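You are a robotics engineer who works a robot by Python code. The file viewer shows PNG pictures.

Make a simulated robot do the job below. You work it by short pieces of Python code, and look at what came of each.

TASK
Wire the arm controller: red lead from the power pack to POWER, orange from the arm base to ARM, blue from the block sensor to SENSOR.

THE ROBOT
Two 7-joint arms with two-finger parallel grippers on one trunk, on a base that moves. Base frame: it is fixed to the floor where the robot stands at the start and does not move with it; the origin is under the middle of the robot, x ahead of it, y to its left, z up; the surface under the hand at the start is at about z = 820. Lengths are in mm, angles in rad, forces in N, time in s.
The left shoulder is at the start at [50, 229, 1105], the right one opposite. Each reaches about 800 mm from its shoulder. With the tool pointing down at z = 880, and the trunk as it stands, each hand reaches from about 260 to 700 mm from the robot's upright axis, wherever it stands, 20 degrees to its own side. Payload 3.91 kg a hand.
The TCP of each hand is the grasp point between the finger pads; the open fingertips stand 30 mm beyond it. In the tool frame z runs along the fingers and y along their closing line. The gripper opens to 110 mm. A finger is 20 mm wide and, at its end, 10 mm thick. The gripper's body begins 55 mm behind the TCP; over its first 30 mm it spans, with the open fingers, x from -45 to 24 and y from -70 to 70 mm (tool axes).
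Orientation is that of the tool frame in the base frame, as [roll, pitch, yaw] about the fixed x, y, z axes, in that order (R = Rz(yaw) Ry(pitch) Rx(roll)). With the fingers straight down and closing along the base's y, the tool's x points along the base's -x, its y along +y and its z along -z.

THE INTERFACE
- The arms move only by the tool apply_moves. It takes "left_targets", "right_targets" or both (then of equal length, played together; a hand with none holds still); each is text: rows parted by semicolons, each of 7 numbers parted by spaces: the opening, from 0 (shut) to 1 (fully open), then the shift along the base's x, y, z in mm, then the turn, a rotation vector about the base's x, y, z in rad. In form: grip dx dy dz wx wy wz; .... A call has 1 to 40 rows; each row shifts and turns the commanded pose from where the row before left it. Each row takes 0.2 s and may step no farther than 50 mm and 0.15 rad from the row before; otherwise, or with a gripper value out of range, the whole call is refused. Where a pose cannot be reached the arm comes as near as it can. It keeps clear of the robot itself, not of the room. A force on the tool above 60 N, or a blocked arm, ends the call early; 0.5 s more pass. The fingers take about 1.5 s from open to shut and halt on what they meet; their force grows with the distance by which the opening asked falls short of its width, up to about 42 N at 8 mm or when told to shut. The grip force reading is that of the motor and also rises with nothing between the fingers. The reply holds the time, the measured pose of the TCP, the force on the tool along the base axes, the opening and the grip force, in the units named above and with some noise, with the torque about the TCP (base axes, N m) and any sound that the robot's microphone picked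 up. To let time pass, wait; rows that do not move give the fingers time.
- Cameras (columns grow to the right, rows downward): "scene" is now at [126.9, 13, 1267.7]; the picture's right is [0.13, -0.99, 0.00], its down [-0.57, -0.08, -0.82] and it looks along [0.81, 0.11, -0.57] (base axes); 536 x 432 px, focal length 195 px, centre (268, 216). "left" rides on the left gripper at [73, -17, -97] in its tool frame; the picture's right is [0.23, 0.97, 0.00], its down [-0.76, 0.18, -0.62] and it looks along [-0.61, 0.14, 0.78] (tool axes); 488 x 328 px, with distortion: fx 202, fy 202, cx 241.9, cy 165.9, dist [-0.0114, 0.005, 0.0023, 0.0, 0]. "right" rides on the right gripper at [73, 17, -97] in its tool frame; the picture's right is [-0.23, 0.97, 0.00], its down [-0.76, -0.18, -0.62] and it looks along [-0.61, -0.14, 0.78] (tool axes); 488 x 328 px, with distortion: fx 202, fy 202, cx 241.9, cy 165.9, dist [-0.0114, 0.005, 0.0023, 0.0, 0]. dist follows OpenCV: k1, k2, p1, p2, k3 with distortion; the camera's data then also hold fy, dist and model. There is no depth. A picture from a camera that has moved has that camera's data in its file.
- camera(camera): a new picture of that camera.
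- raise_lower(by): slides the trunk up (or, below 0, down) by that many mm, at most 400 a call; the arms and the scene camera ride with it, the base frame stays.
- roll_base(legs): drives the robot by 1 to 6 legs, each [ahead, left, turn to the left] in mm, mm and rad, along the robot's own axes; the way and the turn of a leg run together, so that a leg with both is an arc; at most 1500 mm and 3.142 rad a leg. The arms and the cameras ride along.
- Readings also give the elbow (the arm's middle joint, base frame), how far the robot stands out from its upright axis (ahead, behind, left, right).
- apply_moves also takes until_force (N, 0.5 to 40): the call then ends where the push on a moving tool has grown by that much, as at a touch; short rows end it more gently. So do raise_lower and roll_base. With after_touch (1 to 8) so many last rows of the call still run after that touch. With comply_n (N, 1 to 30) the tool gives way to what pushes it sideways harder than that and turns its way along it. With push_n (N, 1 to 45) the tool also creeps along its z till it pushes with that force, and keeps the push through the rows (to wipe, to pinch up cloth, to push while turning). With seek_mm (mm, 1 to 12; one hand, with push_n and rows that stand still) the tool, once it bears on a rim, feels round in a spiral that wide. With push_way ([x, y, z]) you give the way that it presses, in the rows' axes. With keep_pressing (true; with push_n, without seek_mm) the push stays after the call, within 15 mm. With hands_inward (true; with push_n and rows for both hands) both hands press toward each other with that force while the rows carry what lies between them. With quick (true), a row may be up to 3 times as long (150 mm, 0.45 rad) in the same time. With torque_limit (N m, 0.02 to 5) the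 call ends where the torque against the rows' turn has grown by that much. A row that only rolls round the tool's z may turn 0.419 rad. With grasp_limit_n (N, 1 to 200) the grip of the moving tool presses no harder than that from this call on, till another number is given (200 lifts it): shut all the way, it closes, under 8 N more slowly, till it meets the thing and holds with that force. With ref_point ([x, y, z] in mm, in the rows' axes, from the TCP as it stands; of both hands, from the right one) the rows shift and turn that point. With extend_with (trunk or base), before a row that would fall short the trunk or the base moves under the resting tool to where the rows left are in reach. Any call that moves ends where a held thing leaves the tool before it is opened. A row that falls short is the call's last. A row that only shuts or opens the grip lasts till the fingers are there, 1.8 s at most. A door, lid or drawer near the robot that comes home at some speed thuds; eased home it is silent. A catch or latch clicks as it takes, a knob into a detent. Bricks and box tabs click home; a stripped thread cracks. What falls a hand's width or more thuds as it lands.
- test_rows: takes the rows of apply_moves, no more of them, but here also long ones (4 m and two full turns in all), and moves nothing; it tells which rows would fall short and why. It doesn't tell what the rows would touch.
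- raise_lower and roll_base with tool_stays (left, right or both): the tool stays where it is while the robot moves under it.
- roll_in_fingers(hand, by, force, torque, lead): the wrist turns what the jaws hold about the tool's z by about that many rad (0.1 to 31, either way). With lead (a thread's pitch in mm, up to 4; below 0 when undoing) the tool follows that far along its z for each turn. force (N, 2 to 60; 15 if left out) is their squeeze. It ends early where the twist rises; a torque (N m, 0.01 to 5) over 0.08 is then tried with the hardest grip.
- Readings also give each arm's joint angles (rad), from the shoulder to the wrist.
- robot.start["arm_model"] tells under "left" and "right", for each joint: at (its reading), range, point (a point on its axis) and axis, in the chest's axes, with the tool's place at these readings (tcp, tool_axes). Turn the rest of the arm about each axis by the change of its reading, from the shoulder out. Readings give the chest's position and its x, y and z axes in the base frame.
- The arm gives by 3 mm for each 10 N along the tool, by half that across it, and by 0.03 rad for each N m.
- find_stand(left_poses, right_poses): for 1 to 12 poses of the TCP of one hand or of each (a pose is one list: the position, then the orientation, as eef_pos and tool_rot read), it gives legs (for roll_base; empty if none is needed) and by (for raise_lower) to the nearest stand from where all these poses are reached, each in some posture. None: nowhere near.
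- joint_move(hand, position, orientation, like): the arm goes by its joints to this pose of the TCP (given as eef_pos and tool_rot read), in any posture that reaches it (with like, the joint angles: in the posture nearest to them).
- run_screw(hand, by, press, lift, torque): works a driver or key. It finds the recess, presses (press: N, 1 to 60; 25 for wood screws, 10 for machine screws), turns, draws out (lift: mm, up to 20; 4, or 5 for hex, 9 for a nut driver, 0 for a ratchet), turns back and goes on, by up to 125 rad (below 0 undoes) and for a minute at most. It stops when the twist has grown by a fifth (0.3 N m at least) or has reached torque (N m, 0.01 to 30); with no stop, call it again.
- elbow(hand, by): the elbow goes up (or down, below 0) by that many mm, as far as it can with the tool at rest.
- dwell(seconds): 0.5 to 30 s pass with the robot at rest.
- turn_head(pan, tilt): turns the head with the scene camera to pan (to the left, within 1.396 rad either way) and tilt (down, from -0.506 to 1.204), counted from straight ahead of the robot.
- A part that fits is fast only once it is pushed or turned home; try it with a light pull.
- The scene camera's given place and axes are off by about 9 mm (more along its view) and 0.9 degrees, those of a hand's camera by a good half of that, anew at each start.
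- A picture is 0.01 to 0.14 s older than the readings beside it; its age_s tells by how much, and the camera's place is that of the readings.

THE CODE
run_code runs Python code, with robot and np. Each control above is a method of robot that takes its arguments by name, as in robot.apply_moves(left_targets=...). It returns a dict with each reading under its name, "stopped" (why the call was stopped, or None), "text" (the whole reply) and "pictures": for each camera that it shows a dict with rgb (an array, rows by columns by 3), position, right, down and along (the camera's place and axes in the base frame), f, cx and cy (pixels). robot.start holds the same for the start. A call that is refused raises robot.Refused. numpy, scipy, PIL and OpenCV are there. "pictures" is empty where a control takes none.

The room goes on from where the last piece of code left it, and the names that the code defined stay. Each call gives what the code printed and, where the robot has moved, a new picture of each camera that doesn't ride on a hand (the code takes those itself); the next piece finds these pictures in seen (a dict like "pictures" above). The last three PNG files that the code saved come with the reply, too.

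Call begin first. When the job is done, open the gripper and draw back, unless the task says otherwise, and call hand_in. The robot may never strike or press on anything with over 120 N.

Request:
begin()

```text
The code runs in /workdir/runs/start0.
t: 0.0
left_eef_pos: [310.7, 166.5, 1182.6]
left_tool_rot: [-3.139, 0.001, -3.139]
left_force: [-0.1, -0.3, 0.0]
left_wrist_torque: [0.05, 0.0, 0.0]
left_grip_width: 109.6
left_grasp_force: 0.1
left_joint angles: [2.108, 0.75, -1.253, 1.936, -0.897, 2.011, -1.731]
left_elbow: [253.9, 429.7, 1232.7]
right_eef_pos: [387.9, -152.1, 1168.4]
right_tool_rot: [3.141, 0.0, 3.141]
right_force: [0.0, -0.3, -0.2]
right_wrist_torque: [0.0, -0.01, 0.03]
right_grip_width: 109.8
right_grasp_force: 0.1
right_joint angles: [2.021, 0.644, -1.312, 1.717, -1.094, 2.011, -1.909]
right_elbow: [282.2, -399.2, 1220.6]
trunk travel left (down, up): [-325.0, 178.0]
robot x, y, heading: [0.2, 0.6, 0.001]
stands out: [433.0, 295.0, 493.0, 467.0]
chest position: [0.5, 0.3, 1105.0]
chest axes: [[1.0, 0.0, 0.0], [0.0, 1.0, 0.0], [0.0, 0.0, 1.0]]
head pan, tilt: [0.131, 0.613]
at 0 s; pictures: scene
```

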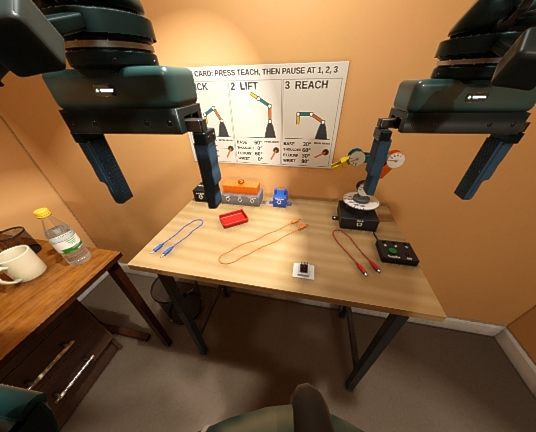

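```python
from PIL import Image
import cv2
def save(p,name,s=3,crop=None):
    im=Image.fromarray(np.asarray(p['rgb']).astype(np.uint8))
    if crop: im=im.crop(crop)
    im=im.resize((int(im.width*s),int(im.height*s)),Image.LANCZOS); im.save(name)
print(robot.start.keys())
print(robot.start['arm_model'])
P={}
for c in ['scene','left','right']:
    r=robot.camera(camera=c); P[c]=r['pictures'][c]
    print({k:v for k,v in P[c].items() if k!='rgb'})
save(P['scene'],'s.png',4,(120,130,460,330)); save(P['left'],'l.png',2.5); save(P['right'],'r.png',2.5)
```

```text
dict_keys(['stopped', 'text', 't', 'left_eef_pos', 'left_tool_rot', 'left_force', 'left_wrist_torque', 'left_grip_width', 'left_grasp_force', 'left_joint angles', 'left_elbow', 'right_eef_pos', 'right_tool_rot', 'right_force', 'right_wrist_torque', 'right_grip_width', 'right_grasp_force', 'right_joint angles', 'right_elbow', 'trunk travel left (down, up)', 'robot x, y, heading', 'stands out', 'chest position', 'chest axes', 'head pan, tilt', 'pictures', 'arm_model'])
{'left': {'at': [2.10888, 0.75102, -1.25367, 1.93627, -0.89727, 2.00992, -1.73137], 'range': [[-1.15192, 2.96706], [-0.40143, 2.56563], [-2.56563, 2.56563], [0.03491, 2.51327], [-2.86234, 2.86234], [-2.00713, 2.00713], [-3.00197, 3.00197]], 'point': [[50.0, 164.6, 0.0], [50.0, 229.0, 0.0], [108.4, 292.5, 34.8], [252.5, 426.6, 128.1], [281.1, 348.7, 180.4], [311.0, 166.6, 267.4], [311.0, 166.6, 212.4]], 'axis': [[0.0, -1.0, 0.0], [-0.5125, 0.0, 0.8587], [-0.6277, -0.6823, -0.3747], [0.6697, -0.228, -0.7068], [-0.1463, 0.8926, -0.4265], [0.9868, 0.1618, 0.0003], [-0.0005, 0.0014, 1.0]], 'slides': [False, False, False, False, False, False, False], 'tcp': [311.1, 166.4, 77.4], 'tool_axes': [[-1.0, -0.002, -0.0005], [-0.002, 1.0, -0.0014], [0.0005, -0.0014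, -1.0]]}, 'right': {'at': [2.02022, 0.64333, -1.31284, 1.71758, -1.0945, 2.00992, -1.90939], 'range': [[-1.15192, 2.96706], [-0.40143, 2.56563], [-2.56563, 2.56563], [0.03491, 2.51327], [-2.86234, 2.86234], [-2.00713, 2.00713], [-3.00197, 3.00197]], 'point': [[50.0, -164.6, 0.0], [50.0, -229.0, 0.0], [117.0, -284.8, 32.3], [281.6, -399.5, 117.4], [326.1, -327.2, 166.6], [387.6, -153.2, 253.4], [387.6, -153.1, 198.4]], 'axis': [[0.0, -1.0, 0.0], [0.4345, 0.0, -0.9007], [0.7207, -0.5998, 0.3476], [-0.5579, -0.2041, 0.8044], [0.3018, 0.853, 0.4258], [-0.9428, 0.3333, 0.0006], [-0.0003, 0.0008, -1.0]], 'slides': [False, False, False, False, False, False, False], 'tcp': [387.6, -153.0, 63.4], 'tool_axes': [[-1.0, 0.0012, 0.0003], [0.0012, 1.0, 0.0008], [-0.0003, 0.0008, -1.0]]}}
{'position': array([ 126.9,   13. , 1267.7]), 'right': array([ 0.1311, -0.9914,  0.    ]), 'down': array([-0.5696, -0.0753, -0.8185]), 'along': array([ 0.8114,  0.1073, -0.5746]), 'f': 195.2, 'cx': 268.0, 'cy': 216.0, 'age_s': 0.044}
{'position': array([ 238.5,  148.7, 1278.7]), 'right': array([-0.2288,  0.9735, -0.0017]), 'down': array([0.7611, 0.1801, 0.623 ]), 'along': array([ 0.6068,  0.1413, -0.7822]), 'f': 202.0, 'cx': 241.9, 'cy': 165.9, 'fy': 202.0, 'dist': array([-0.0114,  0.005 ,  0.0023,  0.    ,  0.    ]), 'model': 'radial', 'age_s': 0.022}
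{'position': array([ 314. , -135.3, 1264.9]), 'right': array([ 2.281e-01,  9.737e-01, -4.000e-04]), 'down': array([ 0.7621, -0.1783,  0.6224]), 'along': array([ 0.6059, -0.1423, -0.7828]), 'f': 202.0, 'cx': 241.9, 'cy': 165.9, 'fy': 202.0, 'dist': array([-0.0114,  0.005 ,  0.0023,  0.    ,  0.    ]), 'model': 'radial', 'age_s': 0.046}
at 0 s; pictures: s.png, l.png, r.png
```

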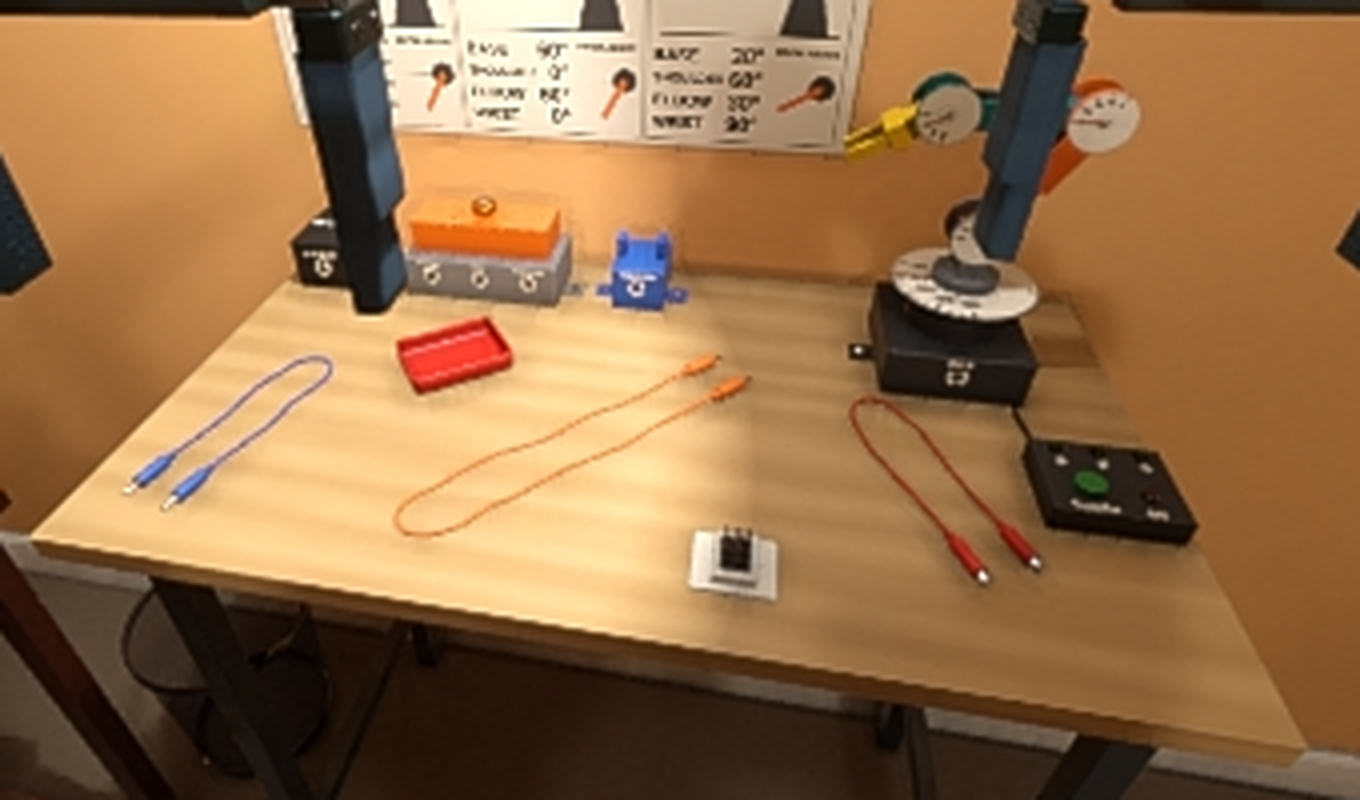

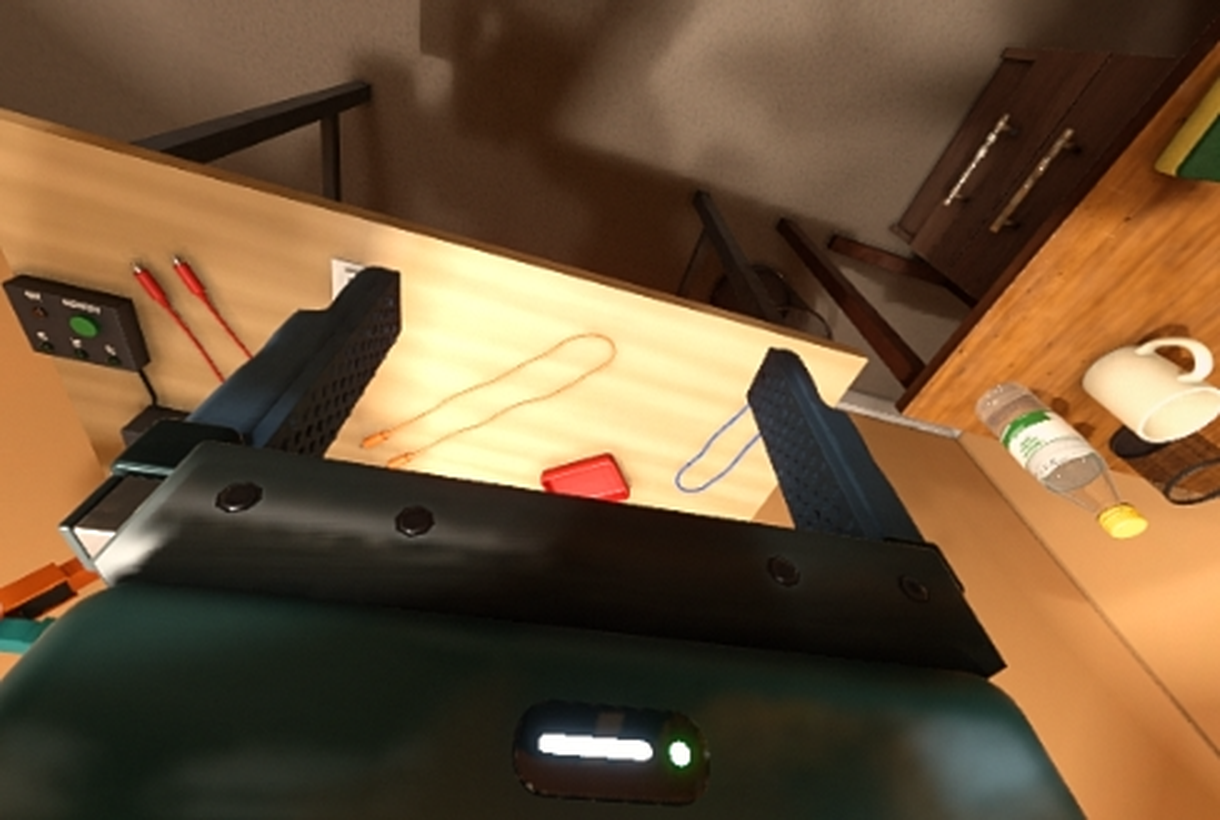

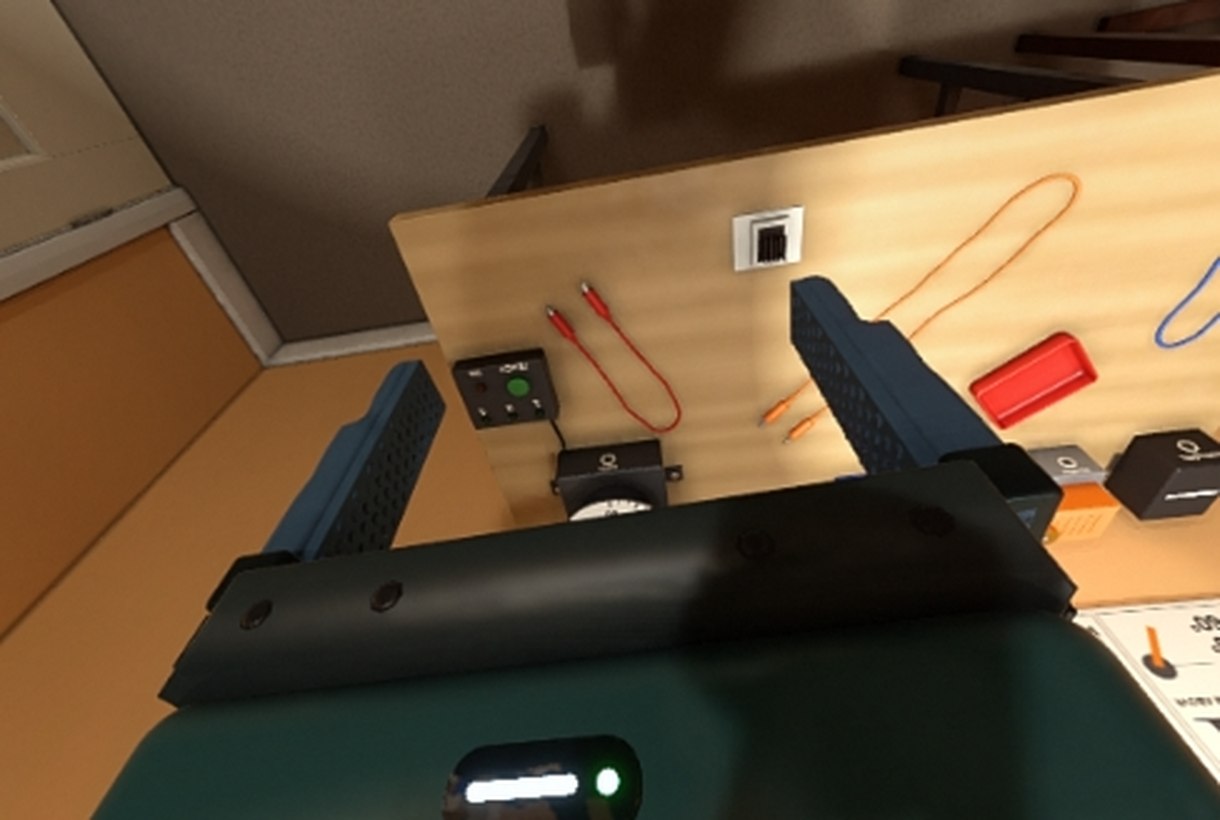

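```python
from scipy.spatial.transform import Rotation as Rot
np.set_printoptions(precision=2,suppress=True,linewidth=160)
def ray(p,u,v):
    if 'dist' in p:
        K=np.array([[p['f'],0,p['cx']],[0,p['fy'],p['cy']],[0,0,1.]])
        x,y=cv2.undistortPoints(np.array([[[u,v]]],float),K,np.array(p['dist'],float))[0,0]
    else:
        x=(u-p['cx'])/p['f']; y=(v-p['cy'])/p['f']
    d=np.array(p['along'])+x*np.array(p['right'])+y*np.array(p['down'])
    return np.array(p['position'],float),d/np.linalg.norm(d)
def onz(p,u,v,z):
    o,d=ray(p,u,v); return o+d*(z-o[2])/d[2]
def tri(obs):
    A=np.zeros((3,3));b=np.zeros(3);rs=[]
    for p,u,v in obs:
        o,d=ray(p,u,v);M=np.eye(3)-np.outer(d,d);A+=M;b+=M@o;rs.append((o,M))
    X=np.linalg.solve(A,b)
    return X,np.array([np.linalg.norm(M@(X-o)) for o,M in rs])
def proj(p,X):
    d=np.array(X,float)-p['position']; z=d@p['along']; x=d@p['right']/z; y=d@p['down']/z
    if 'dist' in p:
        k1,k2,p1,p2,k3=p['dist']; r2=x*x+y*y; k=1+k1*r2+k2*r2*r2
        x,y=x*k+2*p1*x*y+p2*(r2+2*x*x), y*k+p1*(r2+2*y*y)+2*p2*x*y
    return np.array([p['cx']+p['f']*x,p['cy']+p['f']*y])
S=P['scene'];L=P['left'];Rr=P['right']
def sc(u,v): return (S,120+u/4,130+v/4)
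print(tri([sc(985,577),(Rr,585/2.5,287/2.5),(L,177/2.5,260/2.5)]))
print(tri([sc(1037,566),(Rr,550/2.5,311/2.5),(L,137/2.5,266/2.5)]))
print(tri([sc(1091,483),(Rr,517/2.5,387/2.5),(L,84/2.5,326/2.5)]))
print('arm sock',tri([sc(958,378),(Rr,608/2.5,459/2.5)]))
print('pp sock',tri([sc(324,268),(Rr,1187/2.5,446/2.5)]))
print('c sock',tri([sc(432,275),(Rr,1067/2.5,462/2.5)]))
for n,(u,v) in dict(FL=(33,540),FR=(1305,750),BR=(1070,295),BL=(290,283),blue1=(127,490),blue2=(165,507),or1=(720,358),or2=(750,378),red1=(985,577),red2=(1037,566),pp=(320,288),ctl1=(410,296),ctl2=(558,305),sens=(638,310),armL=(880,392),armR=(1025,405),tray=(455,360),w=(735,570)).items():
    print(n,onz(*sc(u,v),820))
```

```text
(array([ 500.53, -199.98,  831.08]), array([7.04, 2.3 , 4.95]))
(array([ 516.36, -238.85,  829.73]), array([6.96, 2.58, 4.78]))
(array([ 580.16, -290.18,  851.57]), array([6.91, 2.11, 4.91]))
arm sock (array([ 671.28, -217.01,  877.27]), array([1.59, 1.59]))
pp sock (array([805.72, 389.17, 861.37]), array([2.31, 2.31]))
c sock (array([800.19, 269.23, 864.57]), array([1.83, 1.83]))
FL [456.65 471.09 820.  ]
FR [ 411.1  -361.72  820.  ]
BR [ 920.42 -410.46  820.  ]
BL [832.83 448.41 820.  ]
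blue1 [512.56 433.62 820.  ]
blue2 [499.72 393.61 820.  ]
or1 [751.93 -29.98 820.  ]
or2 [723.44 -57.87 820.  ]
red1 [ 513.67 -213.45  820.  ]
red2 [ 528.49 -252.71  820.  ]
pp [826.86 410.51 820.  ]
ctl1 [823.58 305.91 820.  ]
ctl2 [826.61 142.37 820.  ]
sens [827.93  56.34 820.  ]
armL [ 717.76 -175.42  820.  ]
armR [ 715.57 -301.37  820.  ]
tray [714.92 224.75 820.  ]
w [496.83 -40.   820.  ]
at 0 s; pictures: none, as the robot has not moved
```

```python
ims=[];V={}
for n,(pan,tilt) in dict(a=(0.9,0.6),b=(0.0,1.15),c=(-0.9,0.6)).items():
    robot.turn_head(pan=pan,tilt=tilt)
    V[n]=robot.camera(camera='scene')['pictures']['scene']; save(V[n],n+'.png',2)
r=robot.turn_head(pan=0.1,tilt=0.6)
print(r['text'])
```

```text
t: 6.4
left_eef_pos: [310.7, 166.5, 1182.6]
left_tool_rot: [-3.139, 0.001, -3.139]
left_force: [-0.6, -0.5, 0.8]
left_wrist_torque: [0.0, 0.02, 0.03]
left_grip_width: 109.6
left_grasp_force: 0.1
left_joint angles: [2.108, 0.75, -1.253, 1.936, -0.897, 2.011, -1.731]
left_elbow: [253.9, 429.7, 1232.7]
right_eef_pos: [387.9, -152.1, 1168.4]
right_tool_rot: [3.141, 0.0, 3.141]
right_force: [0.7, 0.4, -0.5]
right_wrist_torque: [0.0, 0.01, -0.02]
right_grip_width: 109.8
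right_grasp_force: 0.2
right_joint angles: [2.021, 0.644, -1.312, 1.717, -1.094, 2.011, -1.909]
right_elbow: [282.2, -399.2, 1220.6]
trunk travel left (down, up): [-325.0, 178.0]
robot x, y, heading: [0.2, 0.6, 0.001]
stands out: [433.0, 295.0, 493.0, 467.0]
chest position: [0.5, 0.3, 1105.0]
chest axes: [[1.0, 0.0, 0.0], [0.0, 1.0, 0.0], [0.0, 0.0, 1.0]]
head pan, tilt: [0.101, 0.599]
at 6 s; pictures: scene, a.png, b.png, c.png
```

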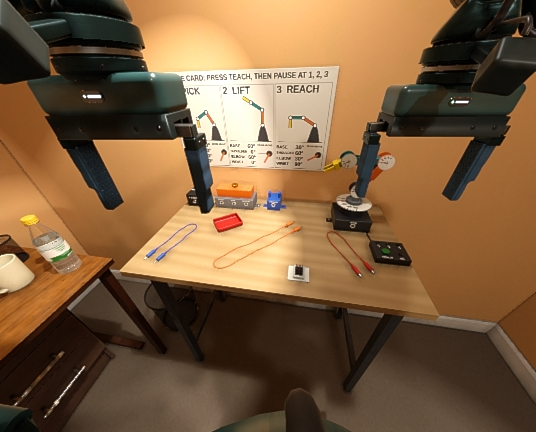

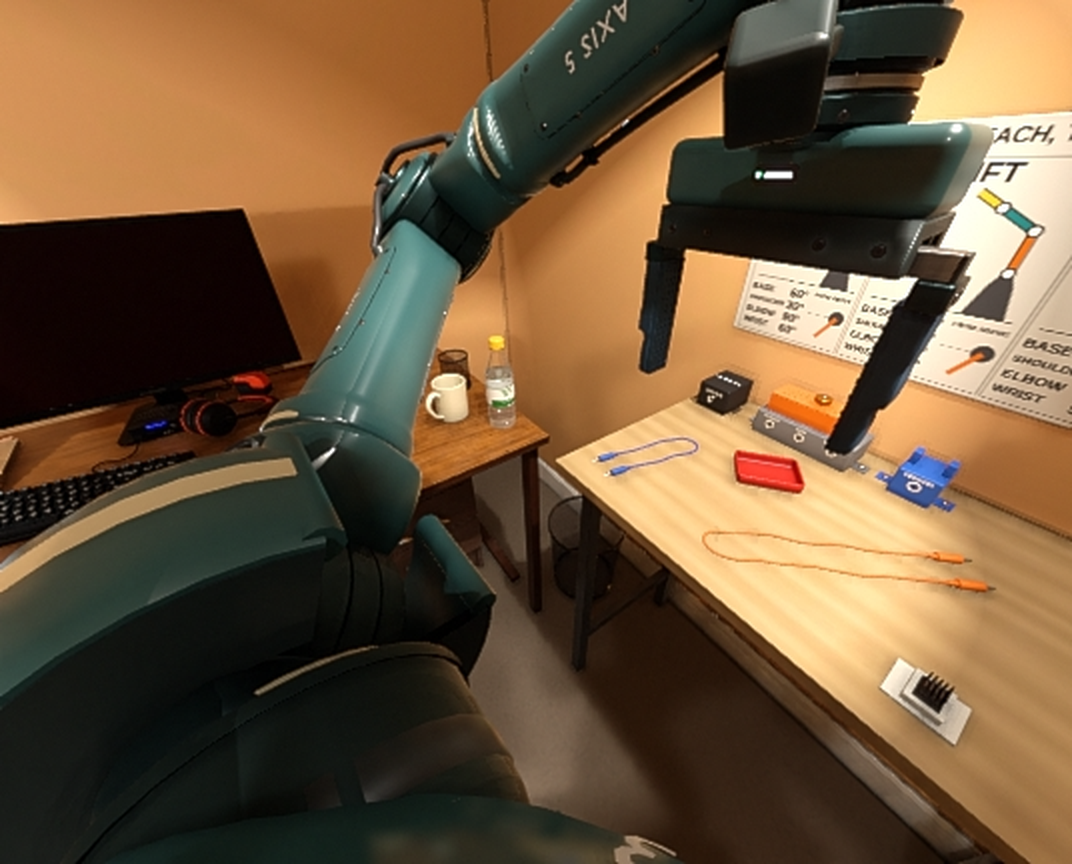

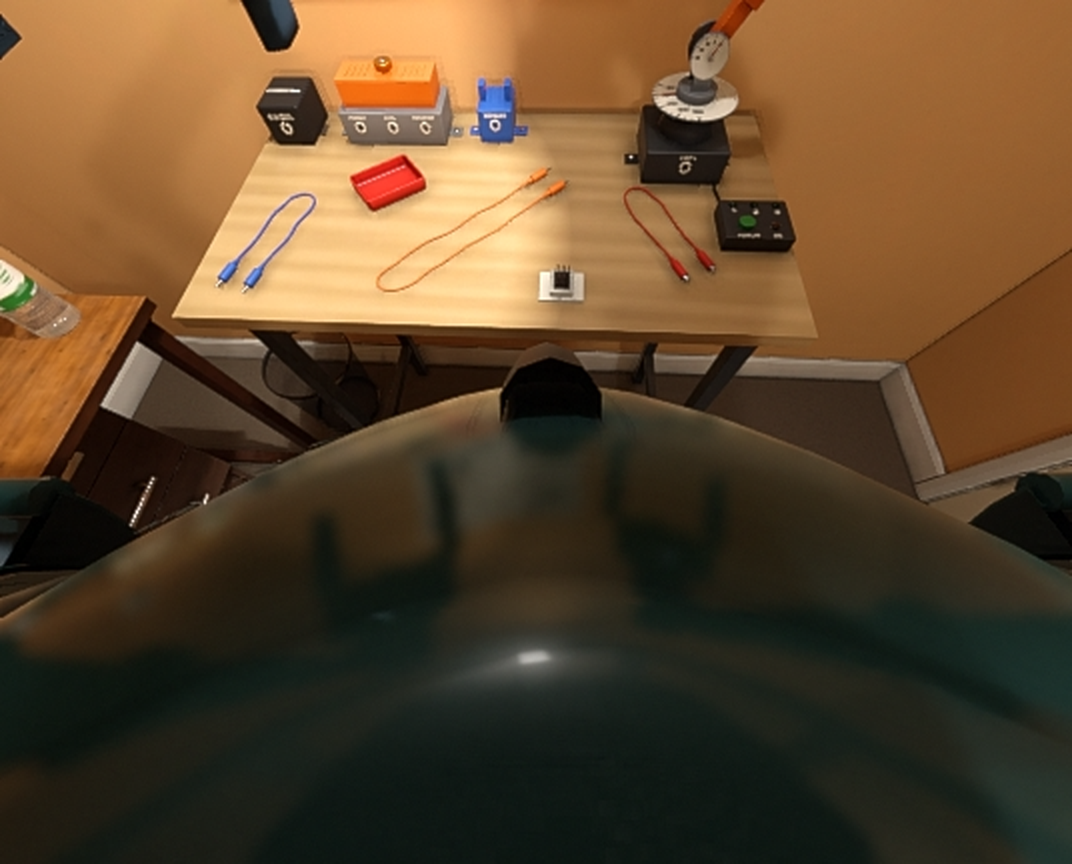

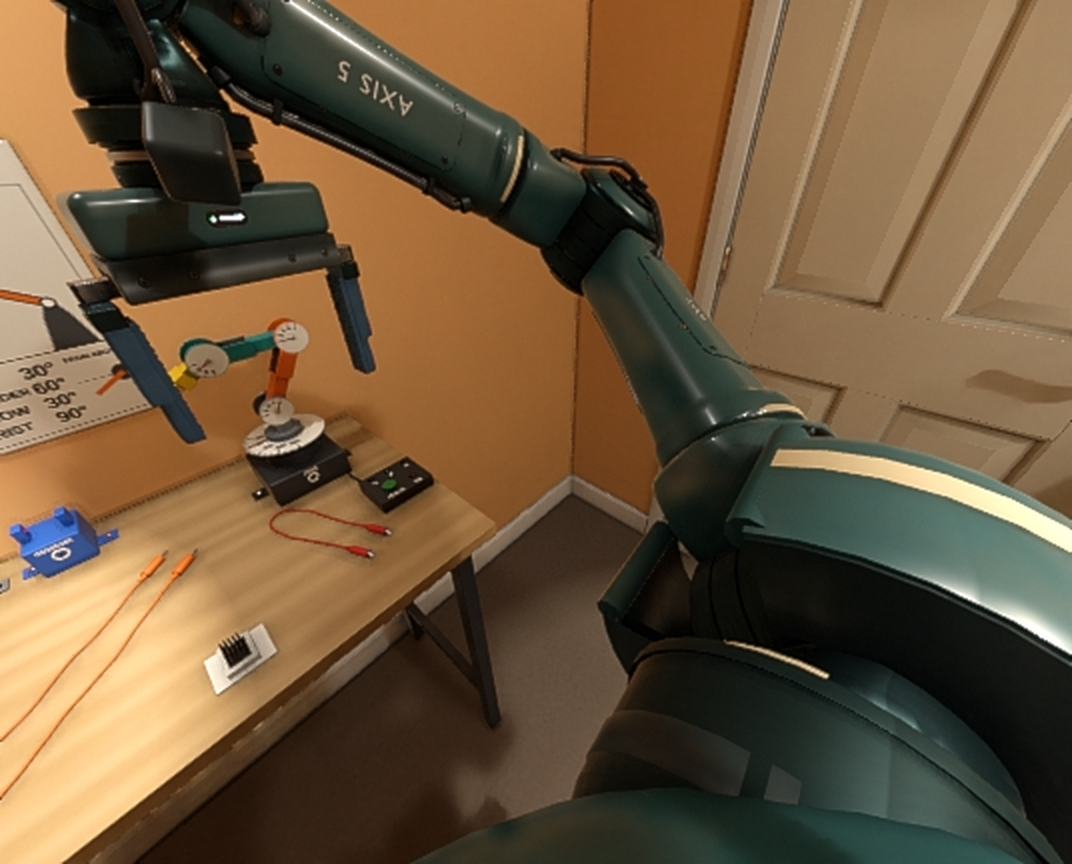

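```python
R0=np.diag([-1.,1,-1])
def RT(yaw,tilt):
    return Rot.from_euler('z',yaw,degrees=True).as_matrix()@Rot.from_euler('y',-tilt,degrees=True).as_matrix()@R0
ST={'r':r}
G={'left':1.0,'right':1.0}
def upd(r):
    if 'left_eef_pos' in r: ST['r']=r
    return r
def pose(h,r=None):
    r=r or ST['r']
    return np.array(r[h+'_eef_pos'],float),Rot.from_euler('xyz',r[h+'_tool_rot']).as_matrix()
def rows_for(h,p,R=None,step=30,astep=0.1,g=None,n=None,frm=None):
    p0,Ra=frm if frm is not None else pose(h)
    d=np.array(p,float)-p0 if p is not None else np.zeros(3)
    w=Rot.from_matrix(R@Ra.T).as_rotvec() if R is not None else np.zeros(3)
    if n is None: n=max(1,int(np.ceil(max(np.linalg.norm(d)/step,np.linalg.norm(w)/astep))))
    g=G[h] if g is None else g
    return [[g,*(d/n),*(w/n)]]*n
def txt(rows): return '; '.join(' '.join('%.5f'%x for x in row) for row in rows)
def brief(r,hs=('left','right')):
    for h in hs:
        p,R=pose(h,r); z=R[:,2]; y=R[:,1]
        yaw=np.degrees(np.arctan2(-y[0],y[1])); f=np.array([np.cos(np.radians(yaw)),np.sin(np.radians(yaw)),0])
        print(h,p,'yaw %.1f tilt %.1f roll %.1f'%(yaw,np.degrees(np.arctan2(z@f,-z[2])),np.degrees(np.arcsin(y[2]))),'F',r[h+'_force'],'w',r[h+'_grip_width'],'gf',r[h+'_grasp_force'],'elb',r[h+'_elbow'])
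    if r.get('stopped'): print('STOPPED',r['stopped'])
    for l in r['text'].split('\n'):
        if any(k in l.lower() for k in ['sound','click','thud','short','heard']): print('>>',l)
def do(h,rows,quiet=False,**kw):
    r=upd(robot.apply_moves(**{h+'_targets':txt(rows)},**kw)); G[h]=rows[-1][0]
    if not quiet or r.get('stopped'): brief(r,(h,))
    return r
def goto(h,p,R=None,step=30,astep=0.1,g=None,**kw):
    return do(h,rows_for(h,p,R,step,astep,g),**kw)
def test(h,p,R=None):
    r=robot.test_rows(**{h+'_targets':txt(rows_for(h,p,R))}); print(r['text']); return r
def rel(h,d,w=(0,0,0),n=None,step=20,g=None,**kw):
    d=np.array(d,float);w=np.array(w,float)
    if n is None: n=max(1,int(np.ceil(max(np.linalg.norm(d)/step,np.linalg.norm(w)/0.1))))
    return do(h,[[G[h] if g is None else g,*(d/n),*(w/n)]]*n,**kw)
def cam(c,name=None,s=2.5,crop=None,flip=None):
    r=robot.camera(camera=c); p=r['pictures'][c]
    upd(r)
    if c!='scene': p['tcp'],p['R']=pose(c)
    if name: show(p,name,s,crop,flip=(c!='scene') if flip is None else flip)
    return p
def show(p,name,s=2.5,crop=None,flip=True,marks=()):
    # with flip the picture is turned by 180 deg; axis ticks always give the original pixel coordinates
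    from PIL import ImageDraw
    a=np.asarray(p['rgb']).astype(np.uint8); H,W=a.shape[:2]
    crop=[int(c) for c in (crop or (0,0,W,H))]
    im=Image.fromarray(a).crop(crop); im=im.resize((int(im.width*s),int(im.height*s)),Image.BICUBIC)
    if flip: im=im.rotate(180)
    def T(u,v):
        x=(u+0.5-crop[0])*s;y=(v+0.5-crop[1])*s
        return (im.width-x,im.height-y) if flip else (x,y)
    d=ImageDraw.Draw(im); st=5 if s>=10 else 10 if s>=5 else 20
    for u in range(-(-crop[0]//st)*st,crop[2],st):
        x,_=T(u,0); d.line([x,0,x,8],fill=(0,255,255)); d.text((x-8,9),str(u),fill=(0,255,255))
    for v in range(-(-crop[1]//st)*st,crop[3],st):
        _,y=T(0,v); d.line([0,y,8,y],fill=(0,255,255)); d.text((10,y-5),str(v),fill=(0,255,255))
    for m in marks:
        x,y=T(m[0],m[1]); d.line([x-6,y,x+6,y],fill=(0,255,0)); d.line([x,y-6,x,y+6],fill=(0,255,0))
    im.save(name)
test('left',[640,250,930],RT(0,35))
test('left',[780,390,870],RT(0,20))
test('left',[780,390,870],RT(0,0))
test('right',[780,270,870],RT(0,20))
```

```text
every row is in reach
left hand would fall short: row 17, 18, 19, 20, 21 (row 17: joint 7 at its end (1 is at the shoulder); short by 12.0 mm and 0.0 rad; no clear posture reaches the last pose from here; it does with the base 200.0 mm ahead and 0.0 to the left; with extend_with the robot looks for a place from which the rows are in reach)
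left hand would fall short: row 15, 16, 17, 18, 19, 20, 21 (row 15: joint 7 at its end (1 is at the shoulder); short by 11.0 mm and 0.0 rad; no clear posture reaches the last pose from here; it does with the base 200.0 mm ahead and 0.0 to the left; with extend_with the robot looks for a place from which the rows are in reach)
right hand would fall short: row 13, 14, 15, 16, 17, 18, 19, 20, 21, 22 (row 13: joint 2 at its end (1 is at the shoulder); short by 20.0 mm and 0.0 rad; no clear posture reaches the last pose from here; it does with the base 212.0 mm ahead and 212.0 to the left; with extend_with the robot looks for a place from which the rows are in reach)
at 6 s; pictures: scene
```

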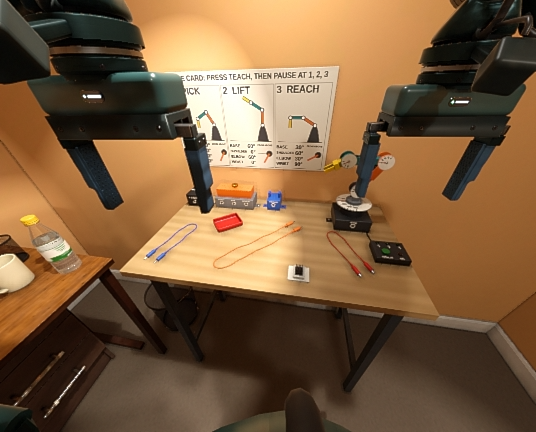

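```python
goto('left',[660,260,930],RT(0,35))
A1=cam('left','l.png',3)
```

```text
left [662.1 262.1 931.2] yaw 0.0 tilt 34.8 roll -0.0 F [0.5, 0.2, 0.5] w 109.6 gf 0.1 elb [295.3, 416.7, 1113.7]
at 10 s; pictures: scene, l.png
```

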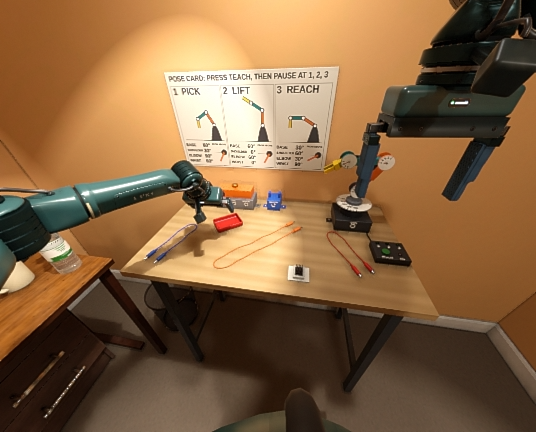

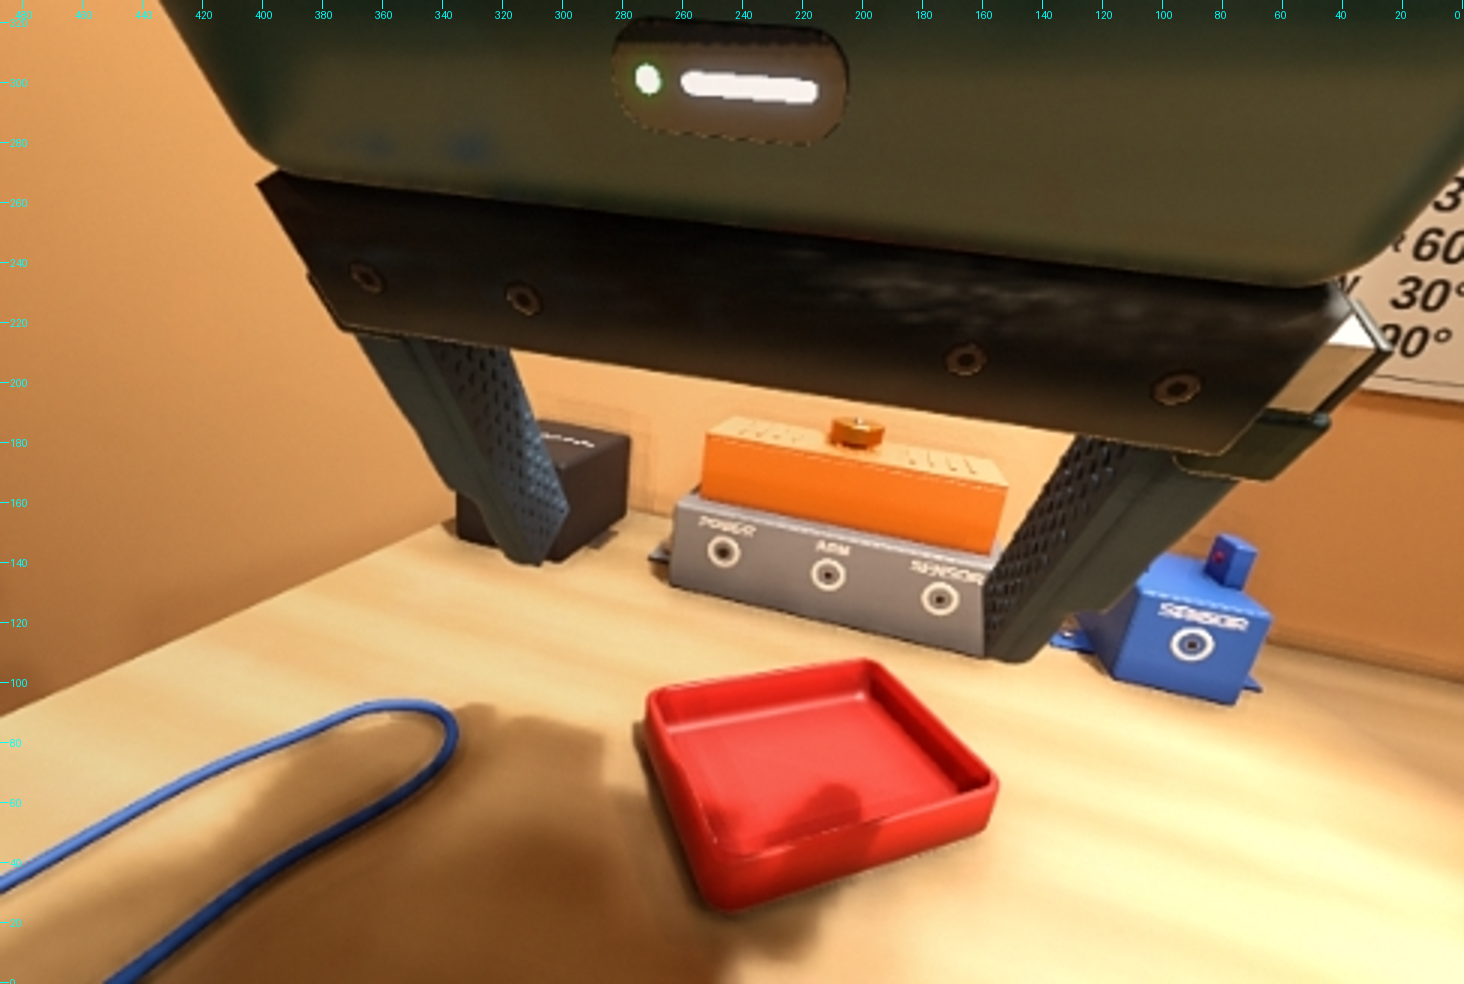

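```python
goto('left',[670,350,915],RT(5,35))
A2=cam('left','l2.png',3)
goto('left',[680,130,915],RT(-5,35))
A3=cam('left','l3.png',3)
```

```text
left [668.3 350.2 915.5] yaw 4.9 tilt 35.2 roll -0.2 F [0.7, -0.4, -0.2] w 109.6 gf 0.0 elb [279.9, 442.6, 1104.0]
left [681.6 126.5 912.8] yaw -4.8 tilt 34.7 roll 0.5 F [0.5, -0.5, -0.2] w 109.6 gf 0.0 elb [346.4, 326.9, 1106.0]
at 13 s; pictures: scene, l2.png, l3.png
```

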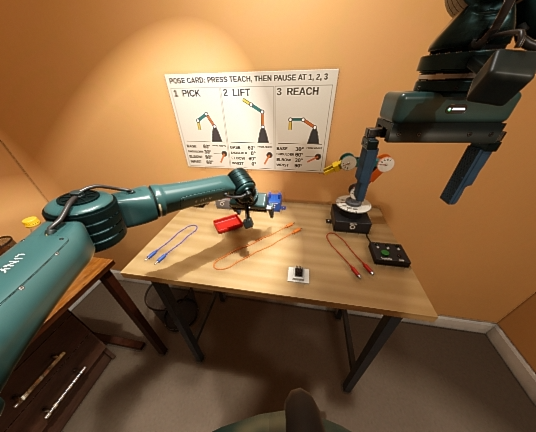

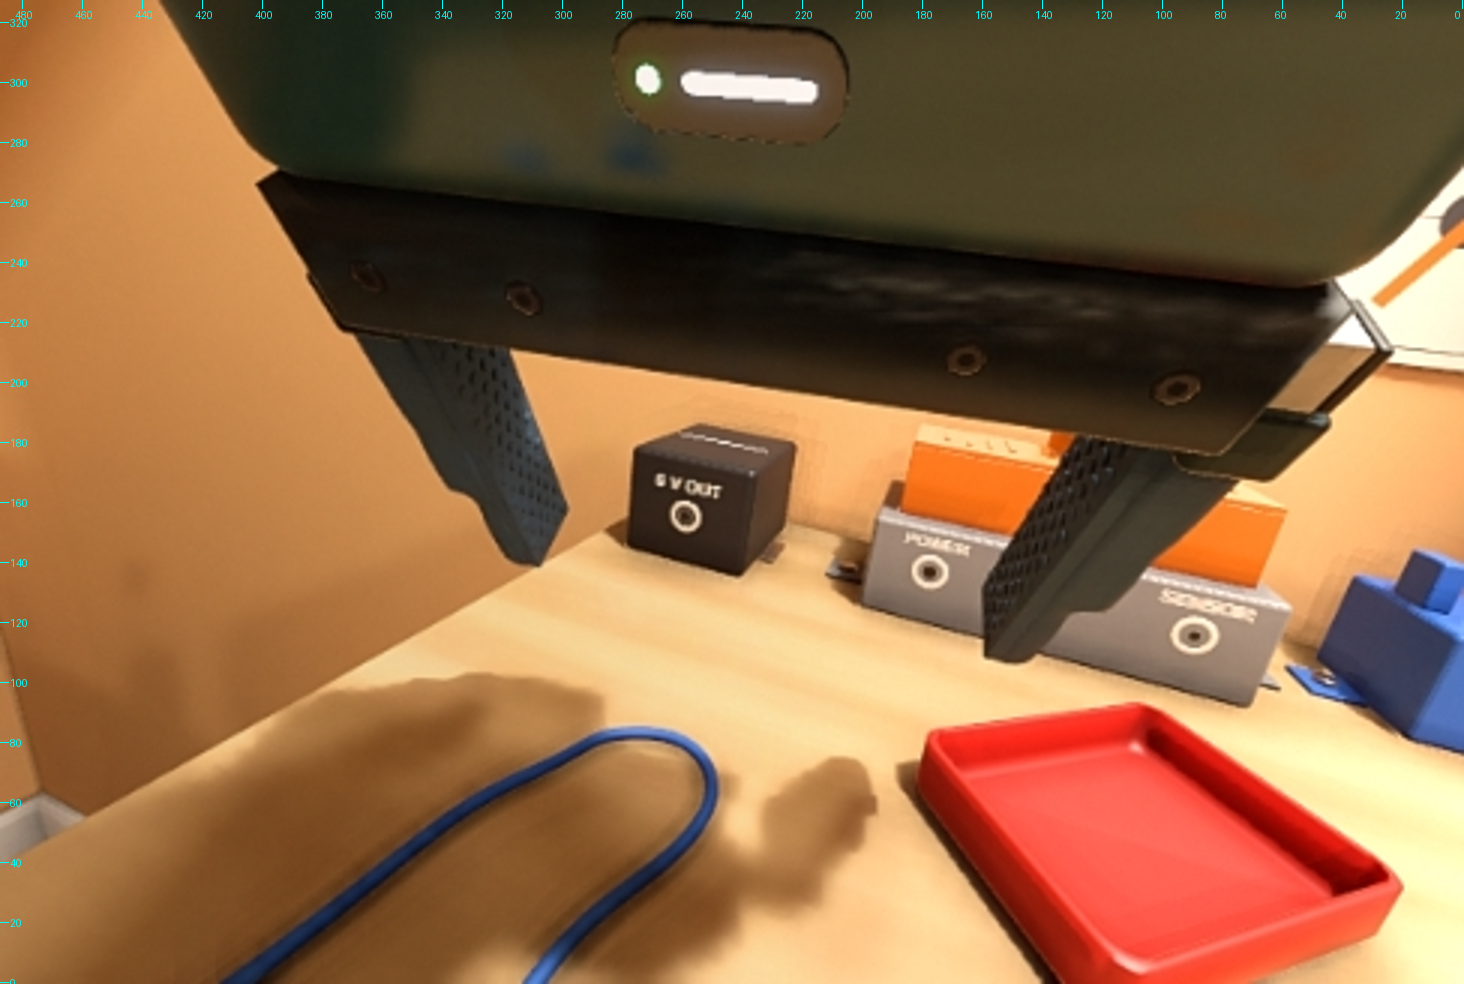

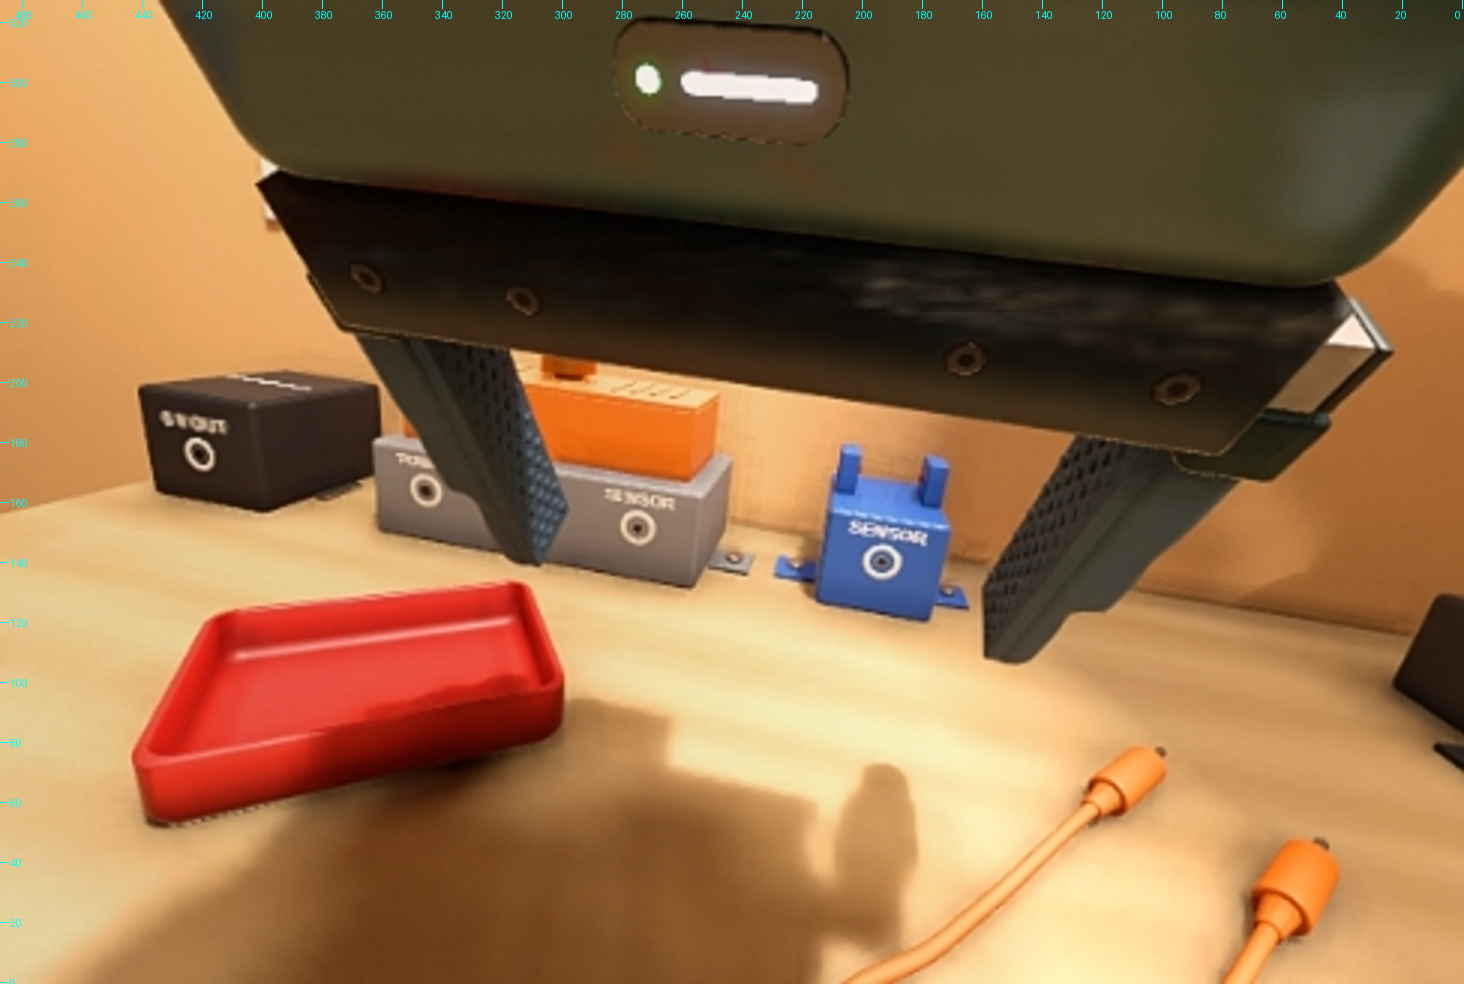

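```python
from scipy.optimize import least_squares
def D(x,y,s=3,W=488,H=328): return (W-x/s-0.5,H-y/s-0.5)
def ring(p,u,v,r0):
    a=np.asarray(p['rgb']).astype(float).mean(2)
    H,W=a.shape
    par=np.array([u,v,1/r0,0,1/r0])
    for it in range(3):
        yy,xx=np.mgrid[0:H,0:W]
        def rr(q,x,y):
            dx=x-q[0];dy=y-q[1]
            return np.hypot(q[2]*dx+q[3]*dy,q[3]*dx+q[4]*dy)
        m=rr(par,xx,yy)<1.25
        x=xx[m];y=yy[m];I=a[m]
        def res(q):
            r=rr(q,x,y); w=0.6/r0
            sg=lambda t:1/(1+np.exp(-t/w*1.5))
            B=np.stack([np.ones_like(r),sg(r-0.3),sg(r-0.66),sg(r-1.0)],1)
            c=np.linalg.lstsq(B,I,rcond=None)[0]
            return B@c-I
        o=least_squares(res,par,x_scale=[1,1,.02,.02,.02]);par=o.x
    ax=1/np.linalg.eigvalsh([[par[2],par[3]],[par[3],par[4]]])
    return par[0],par[1],ax,np.sqrt(np.mean(o.fun**2))
OBS={}
def addobs(n,p,u,v,r0):
    a,b,ax,e=ring(p,u,v,r0); print(n,round(a,2),round(b,2),'moved',round(np.hypot(a-u,b-v),1),ax,round(e,1)); OBS.setdefault(n,[]).append((p,a,b))
addobs('POWER',A1,*D(723,551),5.5);addobs('ARM',A1,*D(828,575),5.5);addobs('SENSOR',A1,*D(939,599),5.5);addobs('sens',A1,*D(1191,644),6)
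addobs('pp',A2,*D(686,516),5);addobs('POWER',A2,*D(929,571),5.5);addobs('SENSOR',A2,*D(1194,635),6.5)
addobs('pp',A3,*D(199,454),5.5);addobs('POWER',A3,*D(426,490),5.5);addobs('SENSOR',A3,*D(637,527),6);addobs('sens',A3,*D(882,561),6)
for n,o in OBS.items():
    if len(o)>1: print(n,tri(o))
```

```text
POWER 246.22 143.63 moved 0.3 [5.45 4.89] 9.8
ARM 211.38 135.97 moved 0.2 [5.71 5.17] 12.3
SENSOR 174.06 127.91 moved 0.4 [6.15 5.4 ] 12.7
sens 90.06 112.73 moved 0.5 [7.09 5.49] 14.9
pp 258.9 155.45 moved 0.1 [5.44 4.83] 14.1
POWER 177.44 136.91 moved 0.5 [6.22 5.56] 10.6
SENSOR 89.2 115.73 moved 0.3 [7.94 6.17] 13.4
pp 420.85 176.14 moved 0.3 [5.91 4.21] 13.3
POWER 345.46 164.04 moved 0.1 [5.84 4.75] 8.8
SENSOR 274.84 151.7 moved 0.3 [6.02 5.44] 11.2
sens 193.44 140.29 moved 0.2 [6.29 5.64] 14.0
POWER (array([834.91, 290.55, 842.63]), array([0.46, 1.63, 1.93]))
SENSOR (array([828.94, 180.67, 843.13]), array([0.44, 1.55, 1.82]))
sens (array([834.11,  63.77, 842.04]), array([1.05, 1.05]))
pp (array([836.17, 414.22, 842.11]), array([1.82, 1.82]))
at 13 s; pictures: none, as the robot has not moved
```

```python
def settle(t=0.5):
    return upd(robot.dwell(seconds=t))
def look(h,name=None,s=3,crop=None):
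    settle(); return cam(h,name,s,crop)
settle(); brief(ST['r'])
A3b=cam('left')
addobs('pp',A3b,*D(199,454),5.5);addobs('POWER',A3b,*D(426,490),5.5);addobs('SENSOR',A3b,*D(637,527),6);addobs('sens',A3b,*D(882,561),6)
goto('left',[520,250,1000],RT(0,20))
test('right',[500,-220,920],RT(0,10))
goto('right',[530,-220,920],RT(0,10))
B1=look('right','r.png')
brief(ST['r'])
```

```text
left [682.5 126.8 913.8] yaw -4.6 tilt 34.9 roll 0.5 F [0.5, 0.5, 0.2] w 109.6 gf 0.1 elb [345.2, 326.2, 1102.0]
right [ 387.9 -152.1 1168.4] yaw -0.0 tilt 0.0 roll 0.0 F [0.0, 0.5, -0.5] w 109.8 gf 0.0 elb [282.5, -401.9, 1226.1]
pp 421.29 176.03 moved 0.2 [5.88 4.23] 11.7
POWER 345.69 163.84 moved 0.4 [5.88 4.7 ] 8.8
SENSOR 274.92 151.37 moved 0.5 [6.05 5.4 ] 11.2
sens 193.41 139.97 moved 0.5 [6.32 5.65] 13.5
left [ 518.1  249.6 1001.6] yaw -0.2 tilt 20.2 roll -0.1 F [0.4, -0.3, 0.3] w 109.6 gf 0.1 elb [243.7, 469.4, 1148.6]
every row is in reach
right [ 529.9 -223.1  918.7] yaw 0.3 tilt 9.6 roll -0.0 F [0.0, 0.4, -1.1] w 109.8 gf 0.1 elb [284.9, -431.3, 1129.7]
left [ 518.3  249.7 1001.3] yaw -0.2 tilt 20.0 roll -0.2 F [0.3, -0.2, -0.1] w 109.6 gf 0.1 elb [247.6, 466.9, 1149.4]
right [ 529.5 -223.   919.2] yaw 0.2 tilt 10.0 roll -0.1 F [0.2, 0.0, -0.3] w 109.8 gf 0.0 elb [282.9, -432.3, 1131.4]
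at 18 s; pictures: scene, r.png
```

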